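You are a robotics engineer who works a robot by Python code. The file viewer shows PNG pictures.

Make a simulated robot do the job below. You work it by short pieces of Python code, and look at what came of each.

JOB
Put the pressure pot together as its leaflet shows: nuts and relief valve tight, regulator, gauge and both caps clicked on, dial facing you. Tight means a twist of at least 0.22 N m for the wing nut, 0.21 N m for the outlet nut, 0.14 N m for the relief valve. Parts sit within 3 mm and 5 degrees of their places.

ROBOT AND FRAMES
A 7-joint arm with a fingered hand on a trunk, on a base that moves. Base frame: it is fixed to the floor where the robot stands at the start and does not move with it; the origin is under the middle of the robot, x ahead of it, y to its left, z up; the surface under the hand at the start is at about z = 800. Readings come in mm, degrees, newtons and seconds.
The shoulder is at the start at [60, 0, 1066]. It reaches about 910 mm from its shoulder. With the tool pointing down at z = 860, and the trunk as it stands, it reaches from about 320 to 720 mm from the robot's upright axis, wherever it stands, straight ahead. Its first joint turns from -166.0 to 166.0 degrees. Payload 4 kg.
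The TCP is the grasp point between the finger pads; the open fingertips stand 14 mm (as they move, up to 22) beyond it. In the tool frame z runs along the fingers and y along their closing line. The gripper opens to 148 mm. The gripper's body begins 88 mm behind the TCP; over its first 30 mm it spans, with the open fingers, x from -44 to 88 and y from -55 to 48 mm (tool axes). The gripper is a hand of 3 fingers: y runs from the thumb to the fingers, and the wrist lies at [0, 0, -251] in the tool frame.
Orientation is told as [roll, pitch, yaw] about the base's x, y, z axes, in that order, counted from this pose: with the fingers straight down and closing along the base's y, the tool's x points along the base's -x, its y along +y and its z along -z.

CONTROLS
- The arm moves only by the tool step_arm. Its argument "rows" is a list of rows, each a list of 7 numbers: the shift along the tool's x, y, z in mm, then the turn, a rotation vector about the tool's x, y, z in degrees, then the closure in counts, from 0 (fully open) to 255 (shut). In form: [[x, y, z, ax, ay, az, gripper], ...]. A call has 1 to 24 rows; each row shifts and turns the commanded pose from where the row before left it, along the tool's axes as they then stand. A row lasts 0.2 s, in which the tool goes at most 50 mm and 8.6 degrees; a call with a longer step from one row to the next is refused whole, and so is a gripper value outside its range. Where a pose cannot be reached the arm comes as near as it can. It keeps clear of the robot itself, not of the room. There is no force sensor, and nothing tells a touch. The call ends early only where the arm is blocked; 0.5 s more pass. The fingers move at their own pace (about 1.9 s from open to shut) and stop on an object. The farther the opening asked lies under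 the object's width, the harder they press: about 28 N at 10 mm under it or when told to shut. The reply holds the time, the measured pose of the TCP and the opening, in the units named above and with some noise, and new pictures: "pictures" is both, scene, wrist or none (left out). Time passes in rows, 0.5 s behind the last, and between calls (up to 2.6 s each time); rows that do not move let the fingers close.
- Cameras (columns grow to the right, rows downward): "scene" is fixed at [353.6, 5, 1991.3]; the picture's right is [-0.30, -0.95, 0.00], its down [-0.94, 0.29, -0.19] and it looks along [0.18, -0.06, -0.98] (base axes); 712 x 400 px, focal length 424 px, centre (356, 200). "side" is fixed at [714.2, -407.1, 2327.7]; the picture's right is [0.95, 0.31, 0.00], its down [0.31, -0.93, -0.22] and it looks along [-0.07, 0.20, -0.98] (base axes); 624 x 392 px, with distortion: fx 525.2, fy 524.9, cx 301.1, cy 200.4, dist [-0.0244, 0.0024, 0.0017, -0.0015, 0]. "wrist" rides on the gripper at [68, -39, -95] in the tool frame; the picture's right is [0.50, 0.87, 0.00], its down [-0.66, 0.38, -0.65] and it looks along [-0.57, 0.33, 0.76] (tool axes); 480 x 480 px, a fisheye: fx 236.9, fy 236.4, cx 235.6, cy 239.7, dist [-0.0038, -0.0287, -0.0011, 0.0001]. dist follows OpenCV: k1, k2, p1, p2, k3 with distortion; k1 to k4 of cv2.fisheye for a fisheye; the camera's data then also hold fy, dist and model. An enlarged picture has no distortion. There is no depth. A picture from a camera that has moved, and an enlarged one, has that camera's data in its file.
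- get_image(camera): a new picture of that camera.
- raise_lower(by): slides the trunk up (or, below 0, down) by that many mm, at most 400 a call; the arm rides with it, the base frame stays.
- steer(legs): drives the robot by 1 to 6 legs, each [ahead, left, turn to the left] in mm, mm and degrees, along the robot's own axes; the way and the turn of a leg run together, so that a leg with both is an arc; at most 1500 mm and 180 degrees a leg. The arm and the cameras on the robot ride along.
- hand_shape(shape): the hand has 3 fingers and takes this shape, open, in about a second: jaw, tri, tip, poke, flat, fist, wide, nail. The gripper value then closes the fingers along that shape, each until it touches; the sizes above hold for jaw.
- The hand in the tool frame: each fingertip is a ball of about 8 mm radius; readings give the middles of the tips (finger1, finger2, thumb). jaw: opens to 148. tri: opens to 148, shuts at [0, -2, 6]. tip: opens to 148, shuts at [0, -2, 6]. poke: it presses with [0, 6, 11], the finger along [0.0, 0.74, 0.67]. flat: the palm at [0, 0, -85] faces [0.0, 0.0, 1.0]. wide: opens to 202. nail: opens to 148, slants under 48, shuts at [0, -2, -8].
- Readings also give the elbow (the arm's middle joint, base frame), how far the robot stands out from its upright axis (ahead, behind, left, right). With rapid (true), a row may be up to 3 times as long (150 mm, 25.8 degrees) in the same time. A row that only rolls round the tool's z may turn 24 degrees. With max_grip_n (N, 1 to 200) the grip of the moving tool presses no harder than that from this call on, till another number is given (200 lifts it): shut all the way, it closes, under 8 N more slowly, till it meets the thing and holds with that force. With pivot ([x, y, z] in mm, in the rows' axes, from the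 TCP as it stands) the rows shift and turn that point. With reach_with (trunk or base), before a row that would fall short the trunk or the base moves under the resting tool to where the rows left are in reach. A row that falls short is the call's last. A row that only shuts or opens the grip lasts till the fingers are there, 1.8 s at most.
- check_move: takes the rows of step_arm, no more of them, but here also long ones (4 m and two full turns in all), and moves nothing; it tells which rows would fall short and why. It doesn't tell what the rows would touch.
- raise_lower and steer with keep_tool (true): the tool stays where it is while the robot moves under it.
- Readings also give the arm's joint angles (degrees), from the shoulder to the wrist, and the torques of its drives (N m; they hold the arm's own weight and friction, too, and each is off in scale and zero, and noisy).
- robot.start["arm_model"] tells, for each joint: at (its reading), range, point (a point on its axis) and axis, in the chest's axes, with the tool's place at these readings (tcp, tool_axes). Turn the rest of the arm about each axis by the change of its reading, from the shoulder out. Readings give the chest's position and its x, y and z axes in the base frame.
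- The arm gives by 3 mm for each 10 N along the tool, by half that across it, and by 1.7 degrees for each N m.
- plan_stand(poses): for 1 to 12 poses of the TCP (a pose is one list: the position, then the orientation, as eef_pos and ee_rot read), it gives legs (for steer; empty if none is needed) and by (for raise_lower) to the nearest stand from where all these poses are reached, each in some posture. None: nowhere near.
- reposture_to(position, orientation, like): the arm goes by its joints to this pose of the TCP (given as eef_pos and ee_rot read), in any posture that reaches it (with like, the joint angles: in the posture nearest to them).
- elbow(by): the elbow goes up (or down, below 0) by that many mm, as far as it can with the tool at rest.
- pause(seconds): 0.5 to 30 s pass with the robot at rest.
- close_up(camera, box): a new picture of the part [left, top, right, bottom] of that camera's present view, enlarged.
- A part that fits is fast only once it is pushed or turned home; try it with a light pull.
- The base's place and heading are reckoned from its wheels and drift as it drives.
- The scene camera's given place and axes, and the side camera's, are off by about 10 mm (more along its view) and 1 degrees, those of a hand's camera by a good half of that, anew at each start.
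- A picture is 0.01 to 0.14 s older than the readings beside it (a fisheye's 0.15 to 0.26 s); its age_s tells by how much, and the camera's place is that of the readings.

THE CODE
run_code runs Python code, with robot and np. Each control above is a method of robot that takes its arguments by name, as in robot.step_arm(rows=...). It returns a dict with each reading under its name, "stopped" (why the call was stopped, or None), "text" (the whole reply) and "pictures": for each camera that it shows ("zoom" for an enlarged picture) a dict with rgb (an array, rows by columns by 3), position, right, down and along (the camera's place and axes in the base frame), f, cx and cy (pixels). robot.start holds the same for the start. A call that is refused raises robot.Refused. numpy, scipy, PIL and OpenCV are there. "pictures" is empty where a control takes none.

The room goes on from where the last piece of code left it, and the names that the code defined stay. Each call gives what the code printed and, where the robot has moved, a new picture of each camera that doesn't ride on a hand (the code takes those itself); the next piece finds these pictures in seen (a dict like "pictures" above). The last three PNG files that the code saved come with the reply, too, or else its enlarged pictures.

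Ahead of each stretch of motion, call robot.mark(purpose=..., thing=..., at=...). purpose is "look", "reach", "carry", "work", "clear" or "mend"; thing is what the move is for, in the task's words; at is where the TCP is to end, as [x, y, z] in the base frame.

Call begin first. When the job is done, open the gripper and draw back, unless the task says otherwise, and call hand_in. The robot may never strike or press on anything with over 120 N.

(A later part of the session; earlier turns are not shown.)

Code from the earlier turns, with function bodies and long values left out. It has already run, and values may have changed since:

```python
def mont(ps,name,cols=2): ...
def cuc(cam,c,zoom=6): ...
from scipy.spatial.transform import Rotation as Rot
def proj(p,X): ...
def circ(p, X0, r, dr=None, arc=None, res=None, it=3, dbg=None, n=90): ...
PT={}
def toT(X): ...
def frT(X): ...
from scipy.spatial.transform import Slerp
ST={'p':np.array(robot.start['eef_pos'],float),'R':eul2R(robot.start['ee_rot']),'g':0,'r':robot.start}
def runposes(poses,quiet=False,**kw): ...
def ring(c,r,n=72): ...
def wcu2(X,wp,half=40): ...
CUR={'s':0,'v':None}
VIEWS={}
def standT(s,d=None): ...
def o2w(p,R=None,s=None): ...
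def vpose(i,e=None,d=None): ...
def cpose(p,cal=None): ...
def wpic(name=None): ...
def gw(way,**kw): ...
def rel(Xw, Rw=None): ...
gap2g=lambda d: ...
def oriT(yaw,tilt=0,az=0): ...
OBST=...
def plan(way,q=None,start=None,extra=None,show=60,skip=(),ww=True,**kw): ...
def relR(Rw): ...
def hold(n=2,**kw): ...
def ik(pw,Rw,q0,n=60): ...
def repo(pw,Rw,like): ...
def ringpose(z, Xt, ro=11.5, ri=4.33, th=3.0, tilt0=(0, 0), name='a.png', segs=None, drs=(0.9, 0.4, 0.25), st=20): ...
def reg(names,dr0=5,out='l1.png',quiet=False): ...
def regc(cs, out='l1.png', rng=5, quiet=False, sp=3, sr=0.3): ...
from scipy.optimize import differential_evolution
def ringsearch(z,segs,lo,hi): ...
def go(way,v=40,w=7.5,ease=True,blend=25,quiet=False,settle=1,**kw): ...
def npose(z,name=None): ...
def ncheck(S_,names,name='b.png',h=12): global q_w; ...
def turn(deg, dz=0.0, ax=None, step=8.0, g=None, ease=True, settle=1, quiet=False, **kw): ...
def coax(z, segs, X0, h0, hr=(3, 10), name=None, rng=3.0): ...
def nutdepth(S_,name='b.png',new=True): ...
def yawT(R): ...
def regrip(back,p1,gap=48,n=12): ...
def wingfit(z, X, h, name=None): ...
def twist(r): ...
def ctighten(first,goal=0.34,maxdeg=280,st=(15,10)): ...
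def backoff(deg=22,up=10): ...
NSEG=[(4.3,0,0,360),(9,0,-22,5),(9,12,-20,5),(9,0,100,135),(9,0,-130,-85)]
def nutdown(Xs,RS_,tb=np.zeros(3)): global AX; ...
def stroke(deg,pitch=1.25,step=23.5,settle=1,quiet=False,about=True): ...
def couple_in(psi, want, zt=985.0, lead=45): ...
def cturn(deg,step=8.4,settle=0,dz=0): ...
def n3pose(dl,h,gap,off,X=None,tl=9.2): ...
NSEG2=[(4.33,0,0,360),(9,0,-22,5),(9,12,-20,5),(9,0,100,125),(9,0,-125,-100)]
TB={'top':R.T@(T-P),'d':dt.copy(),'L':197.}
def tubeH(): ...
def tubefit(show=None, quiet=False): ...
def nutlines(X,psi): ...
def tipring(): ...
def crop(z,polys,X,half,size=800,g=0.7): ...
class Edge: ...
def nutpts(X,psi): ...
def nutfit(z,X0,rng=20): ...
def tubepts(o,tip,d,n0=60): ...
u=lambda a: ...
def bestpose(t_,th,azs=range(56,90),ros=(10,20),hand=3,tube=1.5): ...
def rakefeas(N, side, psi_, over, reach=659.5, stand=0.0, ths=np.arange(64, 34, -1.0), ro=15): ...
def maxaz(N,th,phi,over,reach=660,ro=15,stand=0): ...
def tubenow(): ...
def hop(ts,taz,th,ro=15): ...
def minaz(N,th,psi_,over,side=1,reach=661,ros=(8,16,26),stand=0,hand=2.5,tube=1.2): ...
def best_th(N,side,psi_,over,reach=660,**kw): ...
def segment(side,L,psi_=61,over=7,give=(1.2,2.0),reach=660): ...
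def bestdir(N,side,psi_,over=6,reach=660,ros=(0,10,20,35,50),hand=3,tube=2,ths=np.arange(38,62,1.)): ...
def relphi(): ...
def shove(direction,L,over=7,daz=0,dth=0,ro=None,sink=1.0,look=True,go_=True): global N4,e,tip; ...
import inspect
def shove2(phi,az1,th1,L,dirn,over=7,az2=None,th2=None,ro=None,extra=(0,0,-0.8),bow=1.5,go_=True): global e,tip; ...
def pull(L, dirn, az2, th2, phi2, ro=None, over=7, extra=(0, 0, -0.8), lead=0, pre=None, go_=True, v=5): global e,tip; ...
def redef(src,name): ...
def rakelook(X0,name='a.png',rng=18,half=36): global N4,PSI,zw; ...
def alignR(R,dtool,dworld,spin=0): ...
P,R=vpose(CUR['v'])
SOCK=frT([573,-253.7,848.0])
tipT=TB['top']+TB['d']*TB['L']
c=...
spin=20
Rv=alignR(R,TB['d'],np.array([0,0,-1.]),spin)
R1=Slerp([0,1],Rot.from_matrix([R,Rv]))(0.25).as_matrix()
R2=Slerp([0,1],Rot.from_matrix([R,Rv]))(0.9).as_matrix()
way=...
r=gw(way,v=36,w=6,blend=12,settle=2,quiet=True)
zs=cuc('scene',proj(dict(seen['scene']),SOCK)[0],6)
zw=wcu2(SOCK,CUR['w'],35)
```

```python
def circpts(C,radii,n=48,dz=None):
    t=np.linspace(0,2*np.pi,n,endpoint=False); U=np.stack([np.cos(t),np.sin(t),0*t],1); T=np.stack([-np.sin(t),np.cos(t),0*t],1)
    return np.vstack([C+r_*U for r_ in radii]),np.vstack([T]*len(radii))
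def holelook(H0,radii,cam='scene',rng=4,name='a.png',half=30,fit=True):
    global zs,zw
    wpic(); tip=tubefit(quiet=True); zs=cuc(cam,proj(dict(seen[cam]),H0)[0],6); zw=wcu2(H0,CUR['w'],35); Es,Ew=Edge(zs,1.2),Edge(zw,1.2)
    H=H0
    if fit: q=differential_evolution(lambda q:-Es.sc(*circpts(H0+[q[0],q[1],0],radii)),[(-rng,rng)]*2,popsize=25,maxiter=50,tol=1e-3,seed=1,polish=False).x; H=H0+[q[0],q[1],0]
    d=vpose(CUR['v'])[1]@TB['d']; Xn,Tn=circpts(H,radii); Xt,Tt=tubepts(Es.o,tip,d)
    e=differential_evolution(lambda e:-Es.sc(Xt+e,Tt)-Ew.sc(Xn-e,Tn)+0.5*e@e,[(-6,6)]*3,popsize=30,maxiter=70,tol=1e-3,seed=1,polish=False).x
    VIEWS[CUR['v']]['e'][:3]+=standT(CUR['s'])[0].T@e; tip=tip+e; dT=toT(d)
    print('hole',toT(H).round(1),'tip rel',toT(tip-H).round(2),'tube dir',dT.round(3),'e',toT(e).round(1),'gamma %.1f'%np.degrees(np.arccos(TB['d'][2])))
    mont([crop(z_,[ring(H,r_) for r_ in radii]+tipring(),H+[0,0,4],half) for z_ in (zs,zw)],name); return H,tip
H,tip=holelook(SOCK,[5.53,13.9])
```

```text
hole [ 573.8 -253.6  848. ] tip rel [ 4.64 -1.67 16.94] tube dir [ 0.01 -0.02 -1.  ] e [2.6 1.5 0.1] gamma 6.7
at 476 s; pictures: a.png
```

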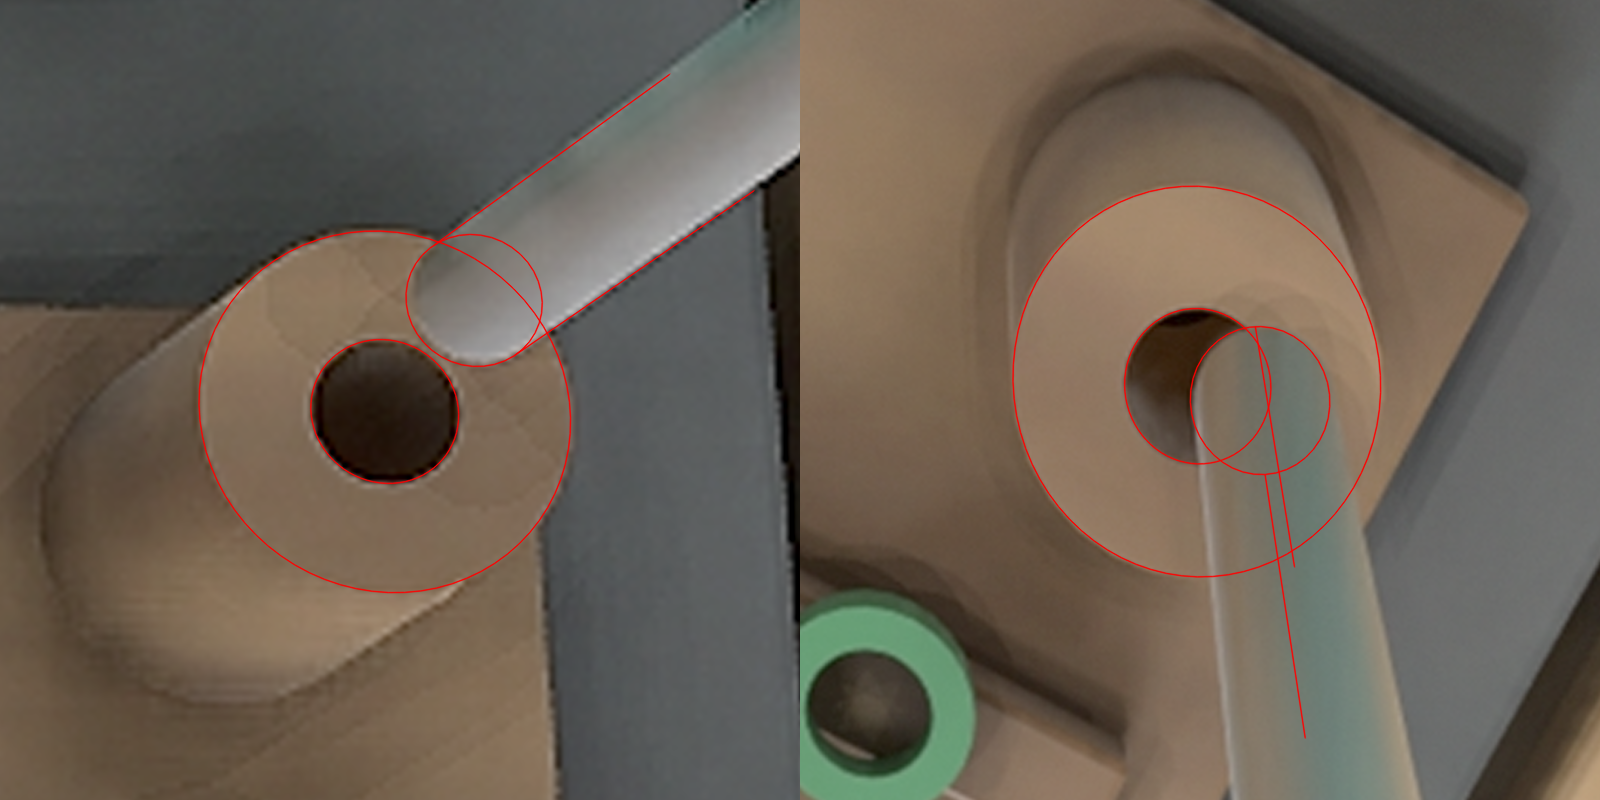

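```python
SOCK=H.copy()
def tubeto(X):
    P,R=vpose(CUR['v']); Rv=alignR(R,TB['d'],np.array([0,0,-1.])); return rel(X-Rv@(TB['top']+TB['d']*TB['L'])),relR(Rv)
r=go([(*tubeto(SOCK+[0,0,6]),255,8),(*tubeto(SOCK+[0,0,2]),255,4)],v=8,blend=2,settle=2,quiet=True)
H,tip=holelook(SOCK,[5.53,13.9],fit=False)
```

```text
hole [ 573.8 -253.6  848. ] tip rel [ 1.88 -1.01  2.33] tube dir [ 0.01 -0.01 -1.  ] e [2.5 1.8 1.2] gamma 6.3
at 478 s; pictures: scene, side, a.png
```

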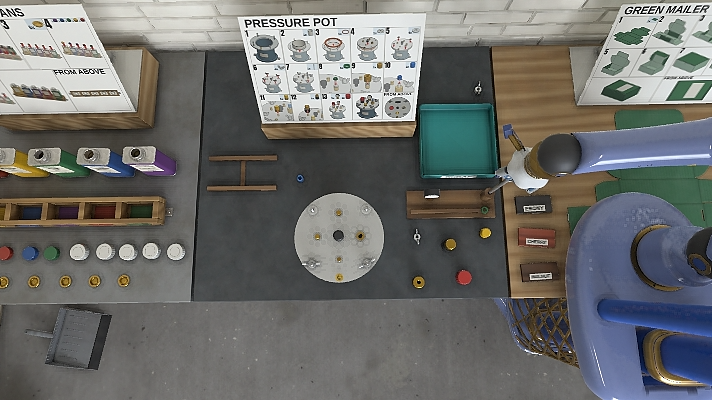

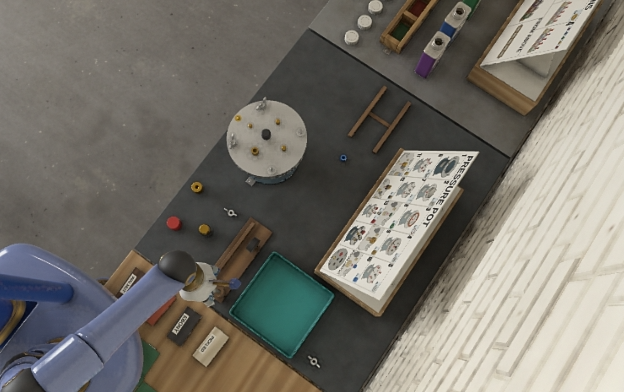

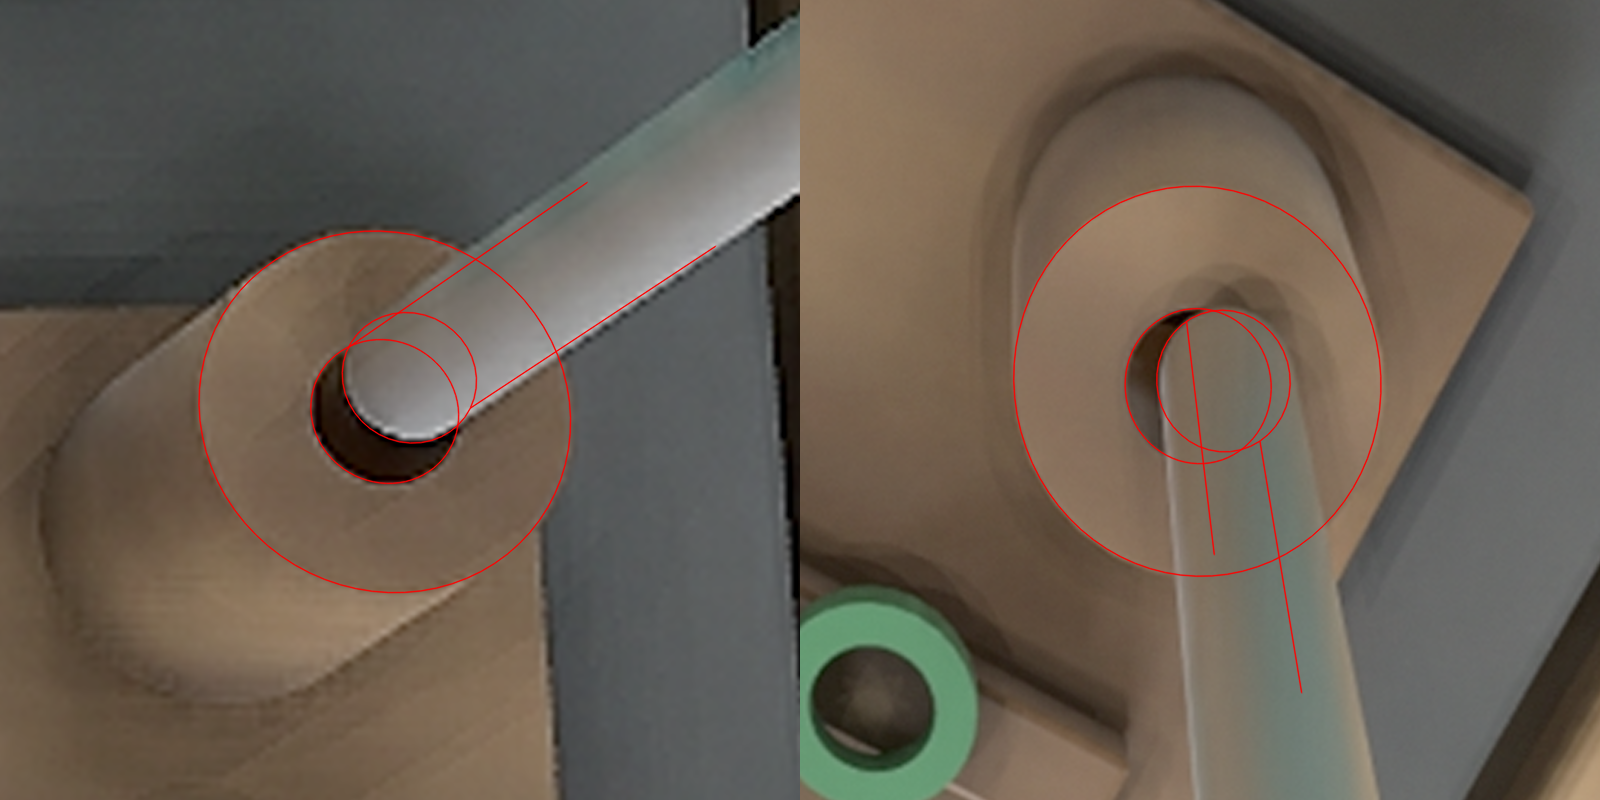

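```python
off=frT([-0.35,0.2,0])
r=go([(*tubeto(SOCK+off+[0,0,1.8]),255,2),(*tubeto(SOCK+off+[0,0,1.2]),255,0.6),(*tubeto(SOCK+off+[0,0,-6]),255,2.5)],v=3,blend=0.2,settle=2,quiet=True)
wpic(); tip=tubefit(); zs=cuc('scene',proj(dict(seen['scene']),SOCK)[0],6); zw=wcu2(SOCK,CUR['w'],35)
mont([crop(z_,[],SOCK+[0,0,4],30) for z_ in (zs,zw)],'a.png')
```

```text
top [-2.7 -1.7 -6.5] gamma 6.1 phi 204 tip [ 570.2 -256.1  840.3] az -164.1 slope 89.8
at 480 s; pictures: scene, side, a.png
```

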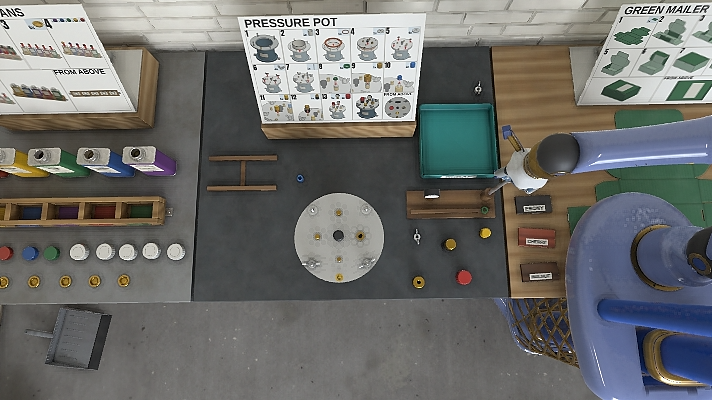

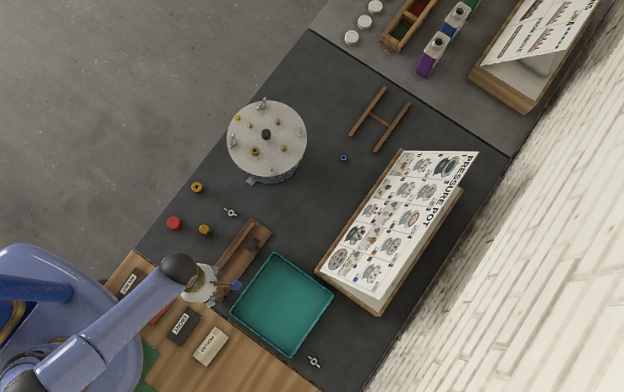

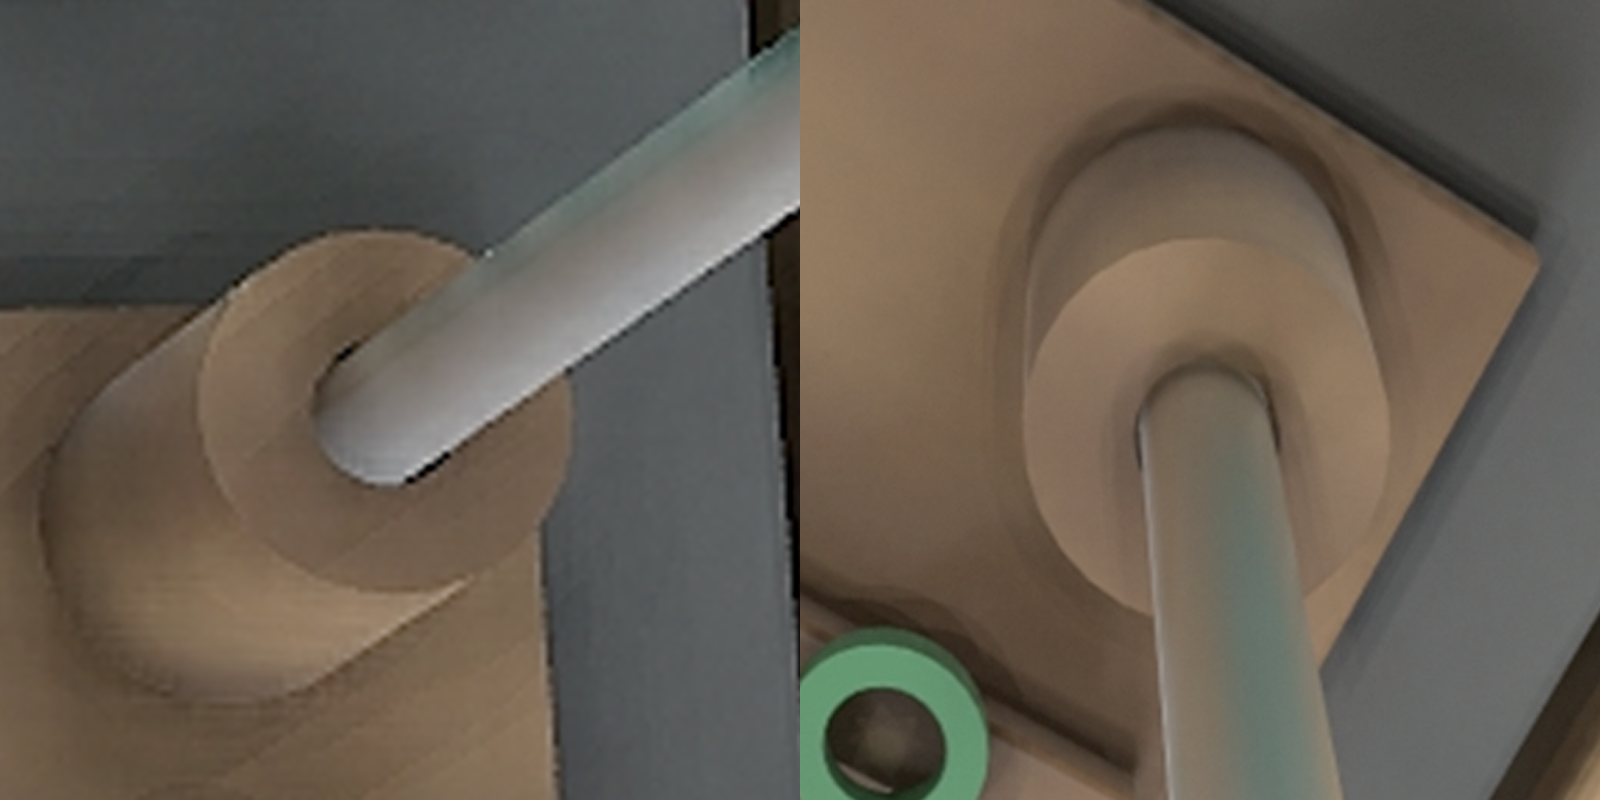

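```python
p0=ST['p'].copy()
r=go([(p0+[0,0,-30],None,255,8),(p0+[0,0,-36],None,255,3)],v=8,blend=1,settle=1,quiet=True)
robot.mark(purpose="clear",thing="dip tube",at=[float(x) for x in vpose(CUR['v'])[0]+[0,0,5]])
r=go([(None,None,gap2g(34))],settle=0,quiet=True); r=hold(1)
print(r['eef_pos'],r['finger_gap'],r['joint angles'])
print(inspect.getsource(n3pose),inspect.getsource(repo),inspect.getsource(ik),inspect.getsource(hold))
OBST['tube']=lambda X:np.hypot(np.maximum(np.hypot(X[:,0]-573.8,X[:,1]+253.6)-8,0),np.maximum(X[:,2]-1003.5,0))
PT['tube']=frT([573.8,-253.6,1003.0])
```

```text
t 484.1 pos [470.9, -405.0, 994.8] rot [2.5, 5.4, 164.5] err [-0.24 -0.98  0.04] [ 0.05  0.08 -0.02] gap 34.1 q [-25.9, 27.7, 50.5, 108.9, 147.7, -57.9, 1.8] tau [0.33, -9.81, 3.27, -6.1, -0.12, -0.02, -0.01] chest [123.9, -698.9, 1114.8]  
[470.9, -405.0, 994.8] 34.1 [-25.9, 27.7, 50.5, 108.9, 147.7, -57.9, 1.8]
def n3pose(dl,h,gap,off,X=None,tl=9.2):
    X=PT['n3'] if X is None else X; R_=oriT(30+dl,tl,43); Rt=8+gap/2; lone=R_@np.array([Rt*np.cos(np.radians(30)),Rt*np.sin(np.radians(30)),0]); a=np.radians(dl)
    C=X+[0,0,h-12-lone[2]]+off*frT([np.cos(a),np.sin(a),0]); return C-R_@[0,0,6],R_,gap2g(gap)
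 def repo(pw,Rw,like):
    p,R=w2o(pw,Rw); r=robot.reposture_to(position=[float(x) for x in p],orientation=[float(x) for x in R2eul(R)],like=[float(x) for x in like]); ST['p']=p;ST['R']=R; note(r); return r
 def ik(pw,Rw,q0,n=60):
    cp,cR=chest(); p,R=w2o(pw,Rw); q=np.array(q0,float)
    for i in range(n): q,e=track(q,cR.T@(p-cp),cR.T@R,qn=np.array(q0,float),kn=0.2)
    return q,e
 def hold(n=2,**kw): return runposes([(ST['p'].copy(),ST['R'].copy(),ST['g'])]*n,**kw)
at 484 s; pictures: scene, side
```

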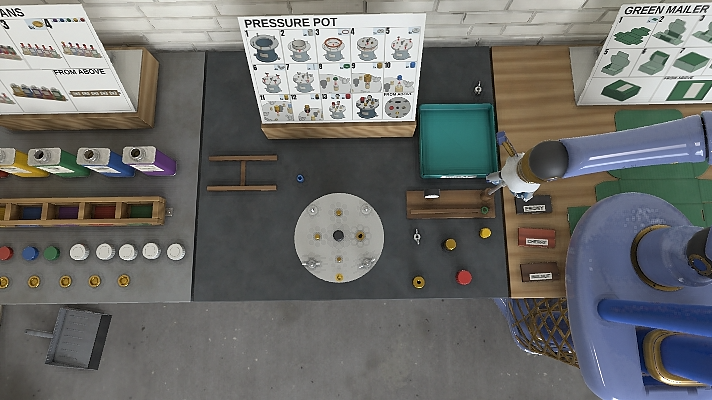

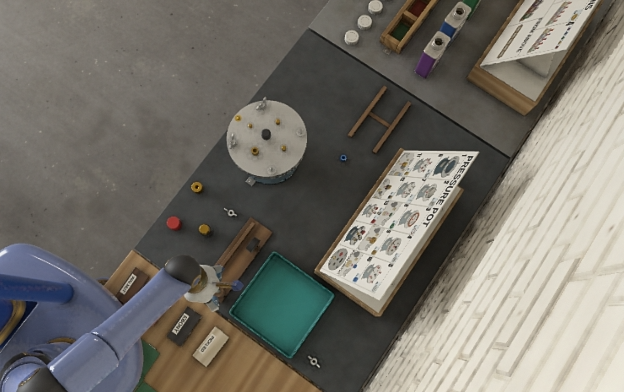

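```python
zs=cuc('side',proj(dict(seen['side']),PT['n4'])[0],6); N4,PSI,sc=nutfit(zs,PT['n4'],8); print(toT(N4),PSI,sc)
zc=cuc('scene',proj(dict(seen['scene']),N4)[0],6); Nc,PSc,sc=nutfit(zc,N4,8); print(toT(Nc),PSc,sc)
mont([crop(z_,nutlines(N4,PSI),N4+[0,0,4],36) for z_ in (zs,zc)],'a.png')
PT['n4']=N4.copy()
P,R=o2w(ST['p'],ST['R']); Rn=oriT(PSI); g34=gap2g(34)
Rm=Slerp([0,1],Rot.from_matrix([R,Rn]))(0.3).as_matrix()
way=[(P+[0,0,32],R,g34,16),(P+frT([60,0,36]),Rm,g34,35),(N4+frT([-12,0,75]),Rn,g34,40),(N4+[0,0,34],Rn,g34,20)]
ps,Q=plan(way+[(N4+[0,0,6.3],Rn,g34,10)]); print(gw(way+[(N4+[0,0,6.3],Rn,g34,10)],check=True))
```

```text
[ 898.61 -253.94  810.2 ] 172.80708821175128 419.7211432225584
[ 898.47 -254.73  810.2 ] 172.78526260730993 416.453332368009
rows 17 q end [-25.  78.  34.  41. 144. -69. -34.] qmin [-26.  25.  34.  41. 144. -71. -34.] qmax [-21.  78.  51. 108. 152. -59.   1.] {'table': (4.2, 'f1tip', 16), 'tray': (7.2, 'f2link', 16), 'tube': (5.7, 'thtip', 0)}
every row is in reach
fingertips at the last pose, as now bent (base frame): [[799.0, -512.0, 811.0], [759.0, -496.0, 811.0], [795.0, -470.0, 811.0]]
at 484 s; pictures: scene, side, a.png
```

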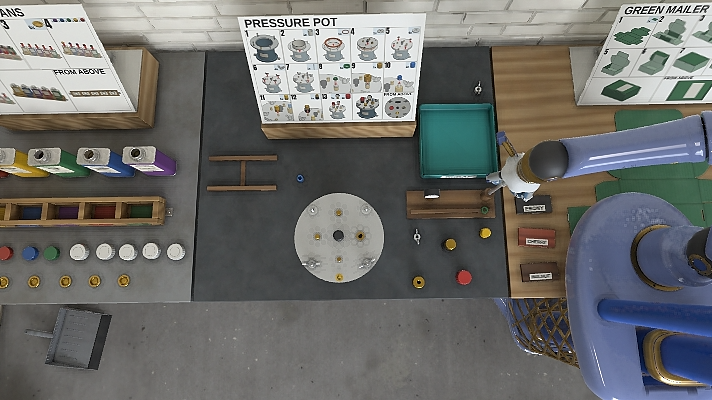

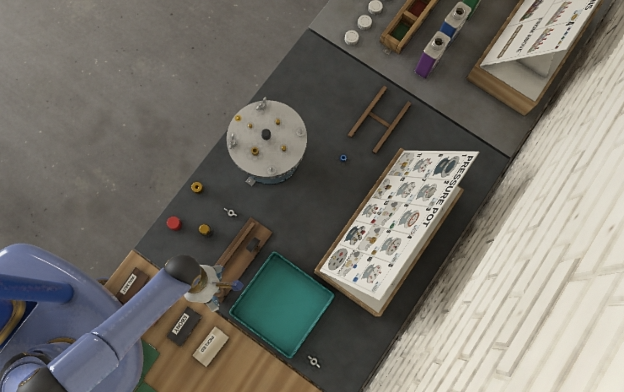

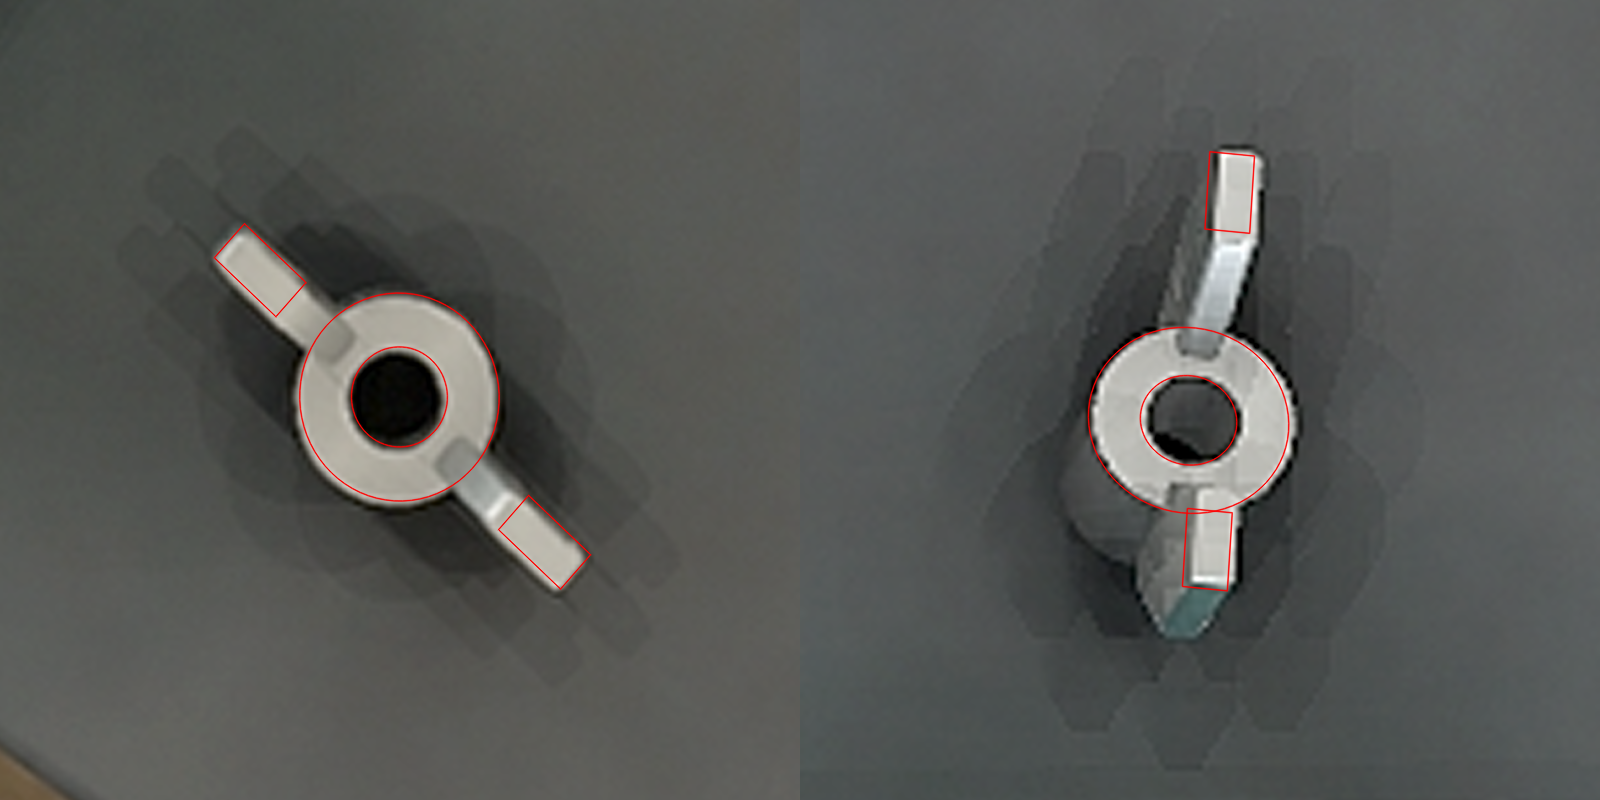

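```python
N4=(N4+Nc)/2; PT['n4']=N4.copy()
robot.mark(purpose="reach",thing="wing nut",at=[float(x) for x in N4+[0,0,6.3]])
r=gw(way,v=40,w=6,blend=15,settle=2,quiet=True); print(r['joint angles'],r['trunk travel left (down, up)'])
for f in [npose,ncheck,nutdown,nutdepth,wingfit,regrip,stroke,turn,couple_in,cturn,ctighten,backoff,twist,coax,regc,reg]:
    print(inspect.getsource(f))
print(NSEG,NSEG2)
wpic(); zw=wcu2(N4+[0,0,3],CUR['w'],40); Nw,PSw,sc=nutfit(zw,N4,7); print(toT(Nw-N4),PSw,sc)
mont([crop(zw,nutlines(Nw,PSw),N4+[0,0,4],36)],'a.png')
```

```text
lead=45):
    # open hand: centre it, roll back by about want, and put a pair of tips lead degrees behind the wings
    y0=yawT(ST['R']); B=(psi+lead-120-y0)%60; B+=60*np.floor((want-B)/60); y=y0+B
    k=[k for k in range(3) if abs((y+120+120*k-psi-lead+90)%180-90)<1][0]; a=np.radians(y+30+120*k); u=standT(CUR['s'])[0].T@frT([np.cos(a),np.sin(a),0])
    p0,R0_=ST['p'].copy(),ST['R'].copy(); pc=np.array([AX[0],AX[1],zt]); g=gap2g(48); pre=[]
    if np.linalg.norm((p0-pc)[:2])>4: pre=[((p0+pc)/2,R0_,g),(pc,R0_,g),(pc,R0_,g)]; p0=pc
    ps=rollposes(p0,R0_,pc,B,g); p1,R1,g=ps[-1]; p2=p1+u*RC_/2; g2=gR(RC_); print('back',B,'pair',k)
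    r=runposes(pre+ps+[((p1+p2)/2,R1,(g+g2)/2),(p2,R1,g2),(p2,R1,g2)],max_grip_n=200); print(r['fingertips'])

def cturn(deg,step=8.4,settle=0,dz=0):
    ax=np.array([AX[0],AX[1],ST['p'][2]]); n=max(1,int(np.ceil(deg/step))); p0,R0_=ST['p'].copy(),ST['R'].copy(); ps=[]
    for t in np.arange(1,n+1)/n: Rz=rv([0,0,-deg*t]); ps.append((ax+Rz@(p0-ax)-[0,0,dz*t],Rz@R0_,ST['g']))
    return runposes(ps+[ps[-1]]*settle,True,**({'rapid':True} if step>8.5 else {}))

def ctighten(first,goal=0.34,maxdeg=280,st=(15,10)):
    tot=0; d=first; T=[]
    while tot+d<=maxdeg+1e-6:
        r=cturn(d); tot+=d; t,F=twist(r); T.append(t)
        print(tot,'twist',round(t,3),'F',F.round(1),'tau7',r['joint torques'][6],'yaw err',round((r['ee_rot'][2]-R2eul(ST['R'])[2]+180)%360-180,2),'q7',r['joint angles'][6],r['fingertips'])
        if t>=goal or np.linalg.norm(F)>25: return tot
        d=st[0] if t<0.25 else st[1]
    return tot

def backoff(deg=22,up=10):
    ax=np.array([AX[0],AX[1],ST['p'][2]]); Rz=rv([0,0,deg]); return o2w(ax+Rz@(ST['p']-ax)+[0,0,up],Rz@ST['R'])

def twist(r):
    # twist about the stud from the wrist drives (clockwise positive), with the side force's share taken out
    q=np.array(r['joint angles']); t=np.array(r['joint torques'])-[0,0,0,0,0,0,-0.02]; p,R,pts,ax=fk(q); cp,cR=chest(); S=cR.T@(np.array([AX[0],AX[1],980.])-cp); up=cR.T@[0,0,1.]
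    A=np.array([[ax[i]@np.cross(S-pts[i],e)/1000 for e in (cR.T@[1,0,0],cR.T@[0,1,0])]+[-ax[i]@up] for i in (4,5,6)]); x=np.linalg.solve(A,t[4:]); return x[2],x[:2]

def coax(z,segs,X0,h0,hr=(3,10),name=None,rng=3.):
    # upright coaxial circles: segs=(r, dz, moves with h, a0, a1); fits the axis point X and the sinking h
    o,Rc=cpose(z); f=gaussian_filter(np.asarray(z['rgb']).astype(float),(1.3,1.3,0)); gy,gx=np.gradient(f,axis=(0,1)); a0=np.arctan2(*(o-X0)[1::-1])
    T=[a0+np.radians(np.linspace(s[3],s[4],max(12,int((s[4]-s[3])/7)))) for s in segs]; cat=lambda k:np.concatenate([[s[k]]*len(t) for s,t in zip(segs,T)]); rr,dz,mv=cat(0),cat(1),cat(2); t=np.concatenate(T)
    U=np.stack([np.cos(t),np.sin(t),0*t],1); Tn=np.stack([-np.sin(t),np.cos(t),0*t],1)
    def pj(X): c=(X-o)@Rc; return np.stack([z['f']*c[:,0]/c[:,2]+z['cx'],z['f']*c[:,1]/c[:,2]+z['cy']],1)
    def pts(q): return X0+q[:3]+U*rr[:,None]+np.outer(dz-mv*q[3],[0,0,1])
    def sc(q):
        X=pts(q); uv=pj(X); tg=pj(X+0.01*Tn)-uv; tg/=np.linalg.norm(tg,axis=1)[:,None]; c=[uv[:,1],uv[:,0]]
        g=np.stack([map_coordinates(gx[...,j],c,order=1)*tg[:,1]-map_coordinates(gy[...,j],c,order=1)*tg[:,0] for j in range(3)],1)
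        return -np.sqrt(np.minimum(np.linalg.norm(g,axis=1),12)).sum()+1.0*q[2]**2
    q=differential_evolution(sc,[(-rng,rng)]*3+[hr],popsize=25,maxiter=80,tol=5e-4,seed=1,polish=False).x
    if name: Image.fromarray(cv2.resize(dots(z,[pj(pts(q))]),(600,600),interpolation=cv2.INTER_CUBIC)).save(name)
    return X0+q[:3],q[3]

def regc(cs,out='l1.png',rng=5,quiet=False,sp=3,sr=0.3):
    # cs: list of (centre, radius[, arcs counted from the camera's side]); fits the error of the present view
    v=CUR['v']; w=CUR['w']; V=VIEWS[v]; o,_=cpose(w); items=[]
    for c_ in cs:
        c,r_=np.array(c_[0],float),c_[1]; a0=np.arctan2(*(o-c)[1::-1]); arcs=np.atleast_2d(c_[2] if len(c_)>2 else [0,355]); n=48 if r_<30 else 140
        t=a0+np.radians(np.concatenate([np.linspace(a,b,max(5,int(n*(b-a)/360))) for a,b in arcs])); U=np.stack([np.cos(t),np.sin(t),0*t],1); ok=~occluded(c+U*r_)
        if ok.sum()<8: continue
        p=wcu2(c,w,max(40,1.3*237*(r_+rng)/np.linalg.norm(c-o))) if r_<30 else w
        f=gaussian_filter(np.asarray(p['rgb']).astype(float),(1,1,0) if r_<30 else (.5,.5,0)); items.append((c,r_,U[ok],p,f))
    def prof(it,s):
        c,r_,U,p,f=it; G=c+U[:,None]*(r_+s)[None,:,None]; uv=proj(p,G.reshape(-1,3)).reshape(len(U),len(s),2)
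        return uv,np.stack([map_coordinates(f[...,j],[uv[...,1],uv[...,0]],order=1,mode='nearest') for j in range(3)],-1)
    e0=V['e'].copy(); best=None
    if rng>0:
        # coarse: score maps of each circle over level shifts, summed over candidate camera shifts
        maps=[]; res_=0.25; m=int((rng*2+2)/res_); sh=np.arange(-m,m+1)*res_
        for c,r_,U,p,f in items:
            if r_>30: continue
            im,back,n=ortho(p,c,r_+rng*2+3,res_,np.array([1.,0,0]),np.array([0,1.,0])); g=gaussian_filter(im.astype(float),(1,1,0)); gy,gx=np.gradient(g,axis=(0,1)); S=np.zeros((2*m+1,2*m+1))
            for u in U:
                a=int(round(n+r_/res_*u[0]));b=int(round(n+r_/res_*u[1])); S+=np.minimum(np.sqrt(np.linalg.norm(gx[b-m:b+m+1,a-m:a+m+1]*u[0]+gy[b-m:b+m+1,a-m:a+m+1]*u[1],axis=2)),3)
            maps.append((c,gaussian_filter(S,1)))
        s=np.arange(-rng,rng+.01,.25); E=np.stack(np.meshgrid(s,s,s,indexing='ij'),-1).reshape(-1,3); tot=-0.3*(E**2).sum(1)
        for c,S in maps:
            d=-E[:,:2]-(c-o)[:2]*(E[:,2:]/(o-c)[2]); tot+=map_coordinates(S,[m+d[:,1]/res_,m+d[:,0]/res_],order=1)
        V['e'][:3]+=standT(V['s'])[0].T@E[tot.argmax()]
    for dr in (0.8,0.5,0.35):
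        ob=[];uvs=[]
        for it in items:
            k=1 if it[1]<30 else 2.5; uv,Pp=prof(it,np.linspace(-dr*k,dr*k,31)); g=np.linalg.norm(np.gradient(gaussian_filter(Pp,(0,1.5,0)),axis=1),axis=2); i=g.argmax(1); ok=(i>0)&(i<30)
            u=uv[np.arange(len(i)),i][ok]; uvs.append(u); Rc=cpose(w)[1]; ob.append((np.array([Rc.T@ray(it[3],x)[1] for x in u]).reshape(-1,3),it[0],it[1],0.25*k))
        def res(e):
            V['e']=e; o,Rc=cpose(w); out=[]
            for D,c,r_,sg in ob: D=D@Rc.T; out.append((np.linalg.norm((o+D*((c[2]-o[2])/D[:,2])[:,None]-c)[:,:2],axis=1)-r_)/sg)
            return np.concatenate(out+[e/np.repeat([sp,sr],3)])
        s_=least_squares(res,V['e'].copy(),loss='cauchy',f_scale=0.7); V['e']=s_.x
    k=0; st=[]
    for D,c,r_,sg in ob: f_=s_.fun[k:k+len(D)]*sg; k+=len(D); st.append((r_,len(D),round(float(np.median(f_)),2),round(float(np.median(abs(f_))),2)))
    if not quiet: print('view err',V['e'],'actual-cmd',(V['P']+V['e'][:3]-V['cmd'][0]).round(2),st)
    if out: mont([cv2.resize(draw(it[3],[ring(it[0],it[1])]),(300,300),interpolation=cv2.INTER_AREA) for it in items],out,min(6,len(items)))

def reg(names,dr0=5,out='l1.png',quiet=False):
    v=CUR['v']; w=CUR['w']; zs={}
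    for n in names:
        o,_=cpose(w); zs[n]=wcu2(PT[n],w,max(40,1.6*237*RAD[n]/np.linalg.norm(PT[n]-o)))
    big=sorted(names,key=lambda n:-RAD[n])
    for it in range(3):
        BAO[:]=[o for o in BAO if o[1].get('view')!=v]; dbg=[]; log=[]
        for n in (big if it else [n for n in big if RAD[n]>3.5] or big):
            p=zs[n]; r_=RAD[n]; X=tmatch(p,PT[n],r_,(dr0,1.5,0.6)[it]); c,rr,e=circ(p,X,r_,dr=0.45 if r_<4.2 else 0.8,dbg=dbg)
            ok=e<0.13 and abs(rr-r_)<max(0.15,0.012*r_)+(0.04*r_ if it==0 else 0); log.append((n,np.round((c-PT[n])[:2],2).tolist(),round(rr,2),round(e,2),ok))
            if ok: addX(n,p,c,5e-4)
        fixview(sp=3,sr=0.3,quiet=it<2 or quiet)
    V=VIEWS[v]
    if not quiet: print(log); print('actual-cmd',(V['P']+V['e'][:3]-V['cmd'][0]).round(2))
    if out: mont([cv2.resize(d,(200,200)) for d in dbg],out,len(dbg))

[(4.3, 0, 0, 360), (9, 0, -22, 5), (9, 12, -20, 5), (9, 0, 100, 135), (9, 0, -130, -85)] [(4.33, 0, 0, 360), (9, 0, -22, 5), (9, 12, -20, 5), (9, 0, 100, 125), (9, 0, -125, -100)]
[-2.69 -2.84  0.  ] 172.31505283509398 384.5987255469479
at 488 s; pictures: scene, side, a.png
```

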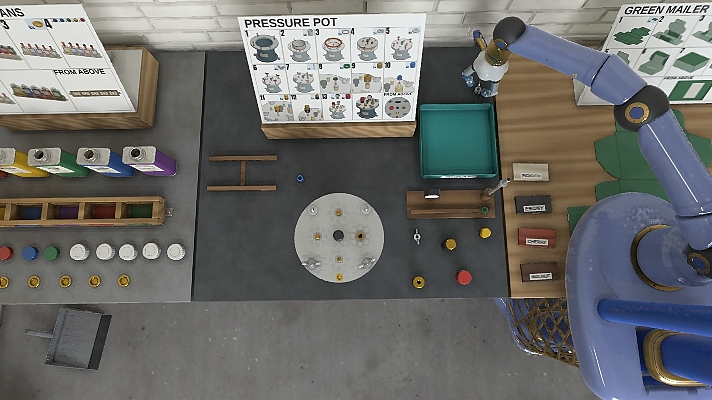

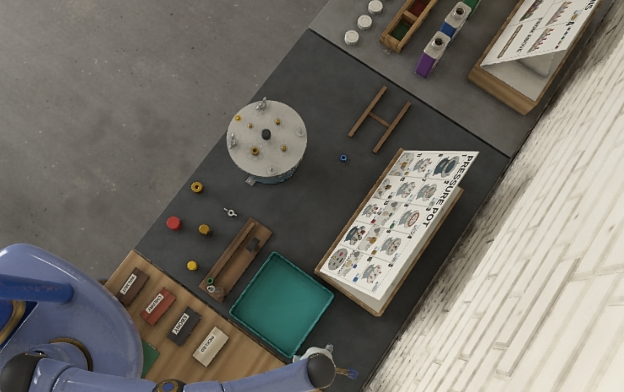

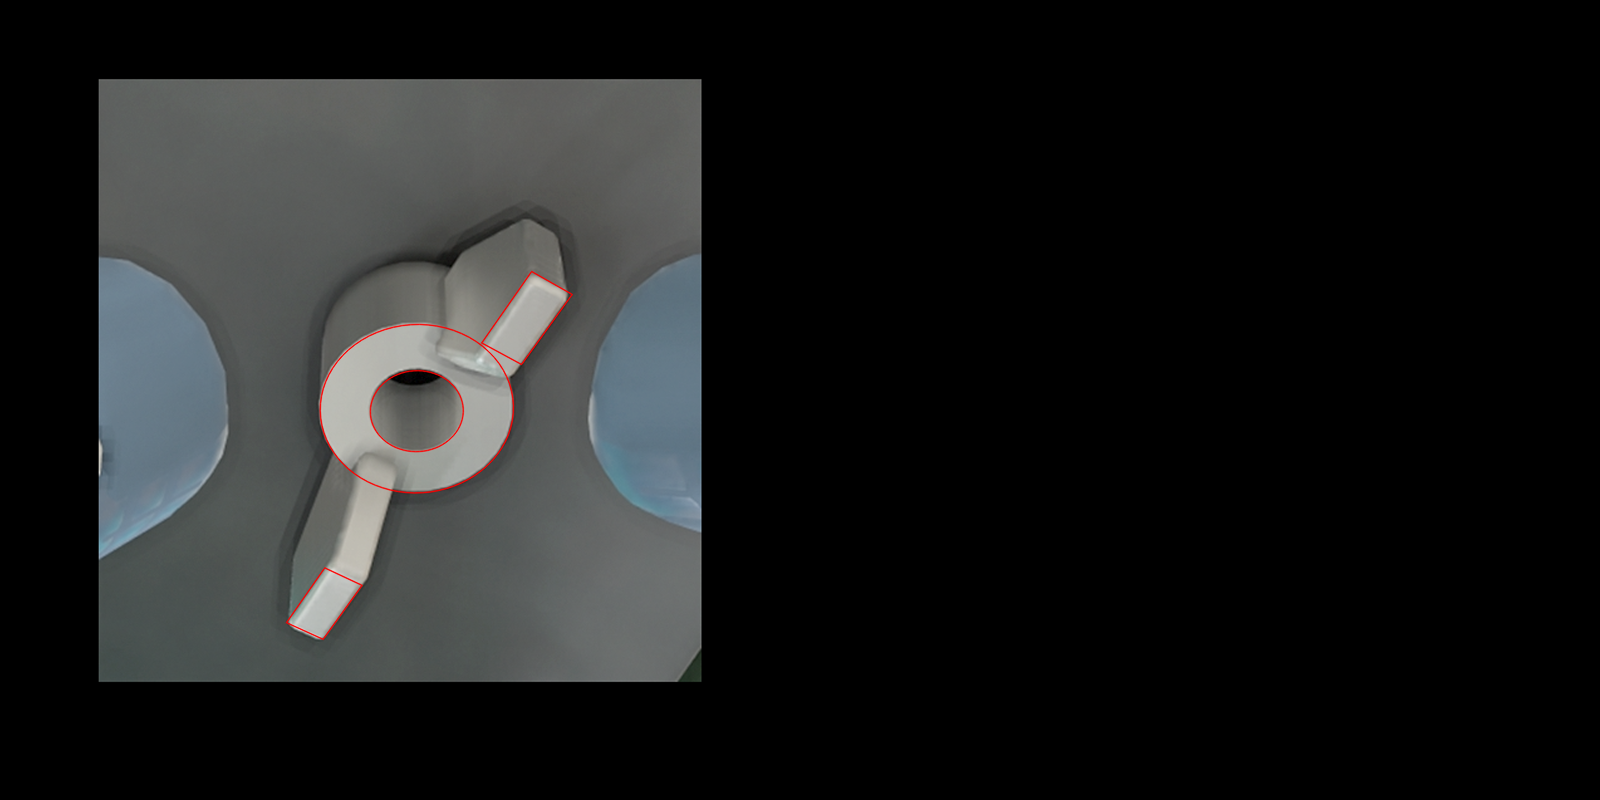

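```python
E=Edge(zw,1.0); o,_=cpose(zw); dv=(Nw-o)/(o-Nw)[2]
for dz in (-3,-2,-1,0,1,2):
    s_=differential_evolution(lambda q:-E.sc(*nutpts(Nw-dv*dz+[q[0],q[1],0],q[2])),[(-1,1),(-1,1),(PSw-3,PSw+3)],popsize=15,maxiter=40,tol=1e-4,seed=1,polish=False); print(dz,s_.x.round(2),round(-s_.fun,1))
c_,rr,ee=circ(zw,Nw,9.0,dr=0.6); print(toT(c_),rr,ee); c_,rr,ee=circ(zw,Nw,4.33,dr=0.4); print(toT(c_),rr,ee)
```

```text
-3 [  0.14   0.07 172.08] 347.0
-2 [  0.09   0.02 172.31] 364.3
-1 [  0.05   0.01 172.27] 376.1
0 [  0.     0.01 172.34] 386.1
1 [  0.01   0.04 172.37] 376.8
2 [  0.11   0.05 172.55] 361.8
[ 895.97 -257.04  810.2 ] 8.987032930585526 0.02099036257142249
[ 895.96 -257.04  810.2 ] 4.360371382103686 0.0011922514815358959
at 488 s; pictures: none, as the robot has not moved
```

```python
Rn=oriT(PSw); Rr=relR(Rn)
r=go([(rel(Nw+[0,0,24]),Rr,g34,8),(rel(Nw+[0,0,12]),Rr,g34,8),(rel(Nw+[0,0,6.5]),Rr,g34,4)],v=8,blend=2,settle=2)
wpic(); zw=wcu2(Nw+[0,0,3],CUR['w'],55); N2,PS2,sc=nutfit(zw,Nw,4); P,R=vpose(CUR['v']); print('nut - tcp',toT(N2-P),PS2,yawT(ST['R']),sc)
mont([crop(zw,nutlines(N2,PS2),Nw+[0,0,4],30)],'a.png')
```

```text
t 489.5 pos [779.9, -493.1, 816.9] rot [0.0, 0.0, 156.1] err [0.55 0.15 1.6 ] [-0.24  0.21  0.25] gap 34.1 q [-23.3, 76.8, 36.9, 43.9, 140.9, -67.9, -31.8] tau [0.77, -18.42, 3.36, -5.47, -0.05, 0.13, 0.02] chest [124.0, -698.9, 1114.8]  
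nut - tcp [ 0.21 -0.43 -6.7 ] 172.27373902887766 172.03704440900634 382.2047359742631
at 490 s; pictures: scene, side, a.png
```

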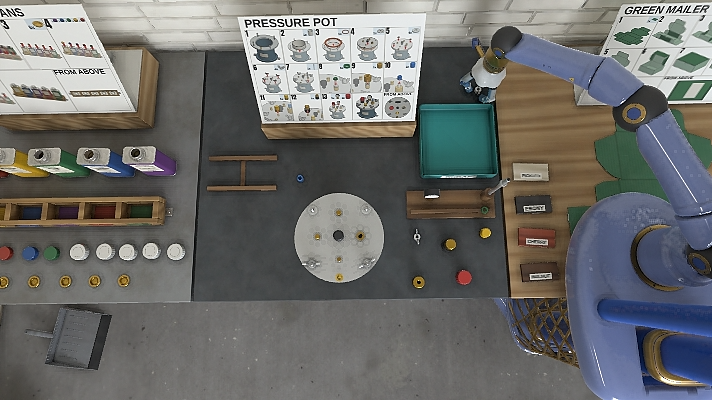

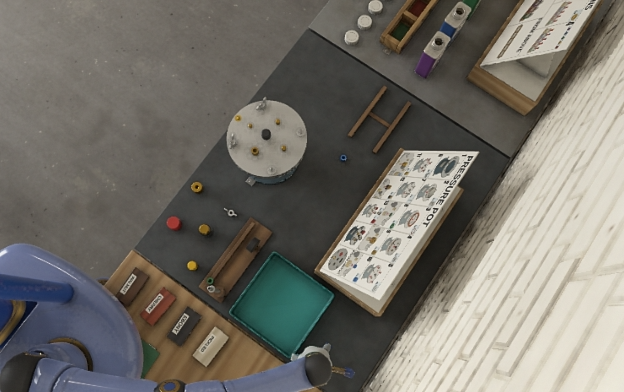

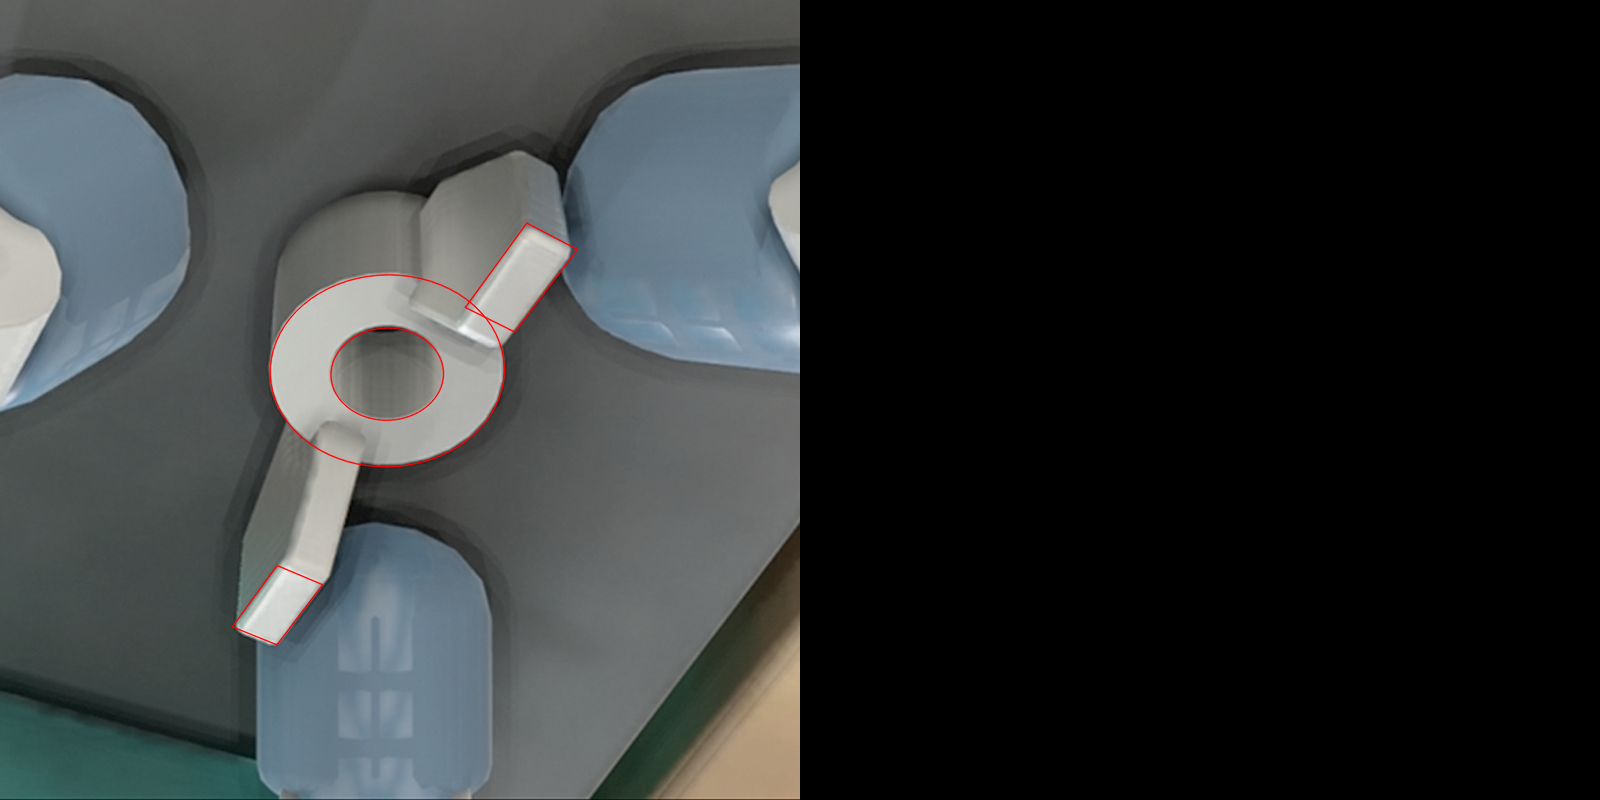

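```python
r=go([(ST['p']+[0,0,-0.3],None,g34)],settle=0,quiet=True) if False else None
r=runposes([(ST['p'].copy(),ST['R'].copy(),255)],max_grip_n=10); print(r['fingertips'])
robot.mark(purpose="carry",thing="wing nut",at=[float(x) for x in PT['sBR']+[0,0,10]])
p0=ST['p'].copy(); r=go([(p0+[0,0,16],None,255,8),(p0+[0,0,45],None,255,16)],v=12,blend=2,settle=2)
w=wpic(); z=wcu2(vpose(CUR['v'])[0]-[0,0,10],w,55); q_w=npose(z,'a.png')
```

```text
t 490.8 pos [779.9, -493.2, 816.9] rot [0.0, 0.0, 156.0] err [0.55 0.05 1.6 ] [-0.24  0.21  0.15] gap 13.7 q [-23.3, 76.8, 36.9, 43.9, 140.9, -67.9, -31.8] tau [0.27, -17.84, 3.59, -5.95, 0.0, 0.05, -0.02] chest [124.1, -698.9, 1114.7]  
[[13.6, 8.1, 5.7], [-11.3, 6.8, 5.6], [0.0, -15.7, 5.8]]
t 492.4 pos [779.9, -494.0, 859.6] rot [0.0, 0.0, 156.0] err [ 0.55 -0.75 -0.7 ] [-0.24  0.21  0.15] gap 13.3 q [-22.5, 72.7, 38.3, 44.9, 141.3, -71.4, -31.8] tau [0.1, -17.75, 3.54, -6.25, 0.02, -0.06, -0.06] chest [124.1, -698.9, 1114.8]  
ring in tool [ 0.87 -1.06  5.68 -3.59 -2.57] e 0.041
at 492 s; pictures: scene, side, a.png
```

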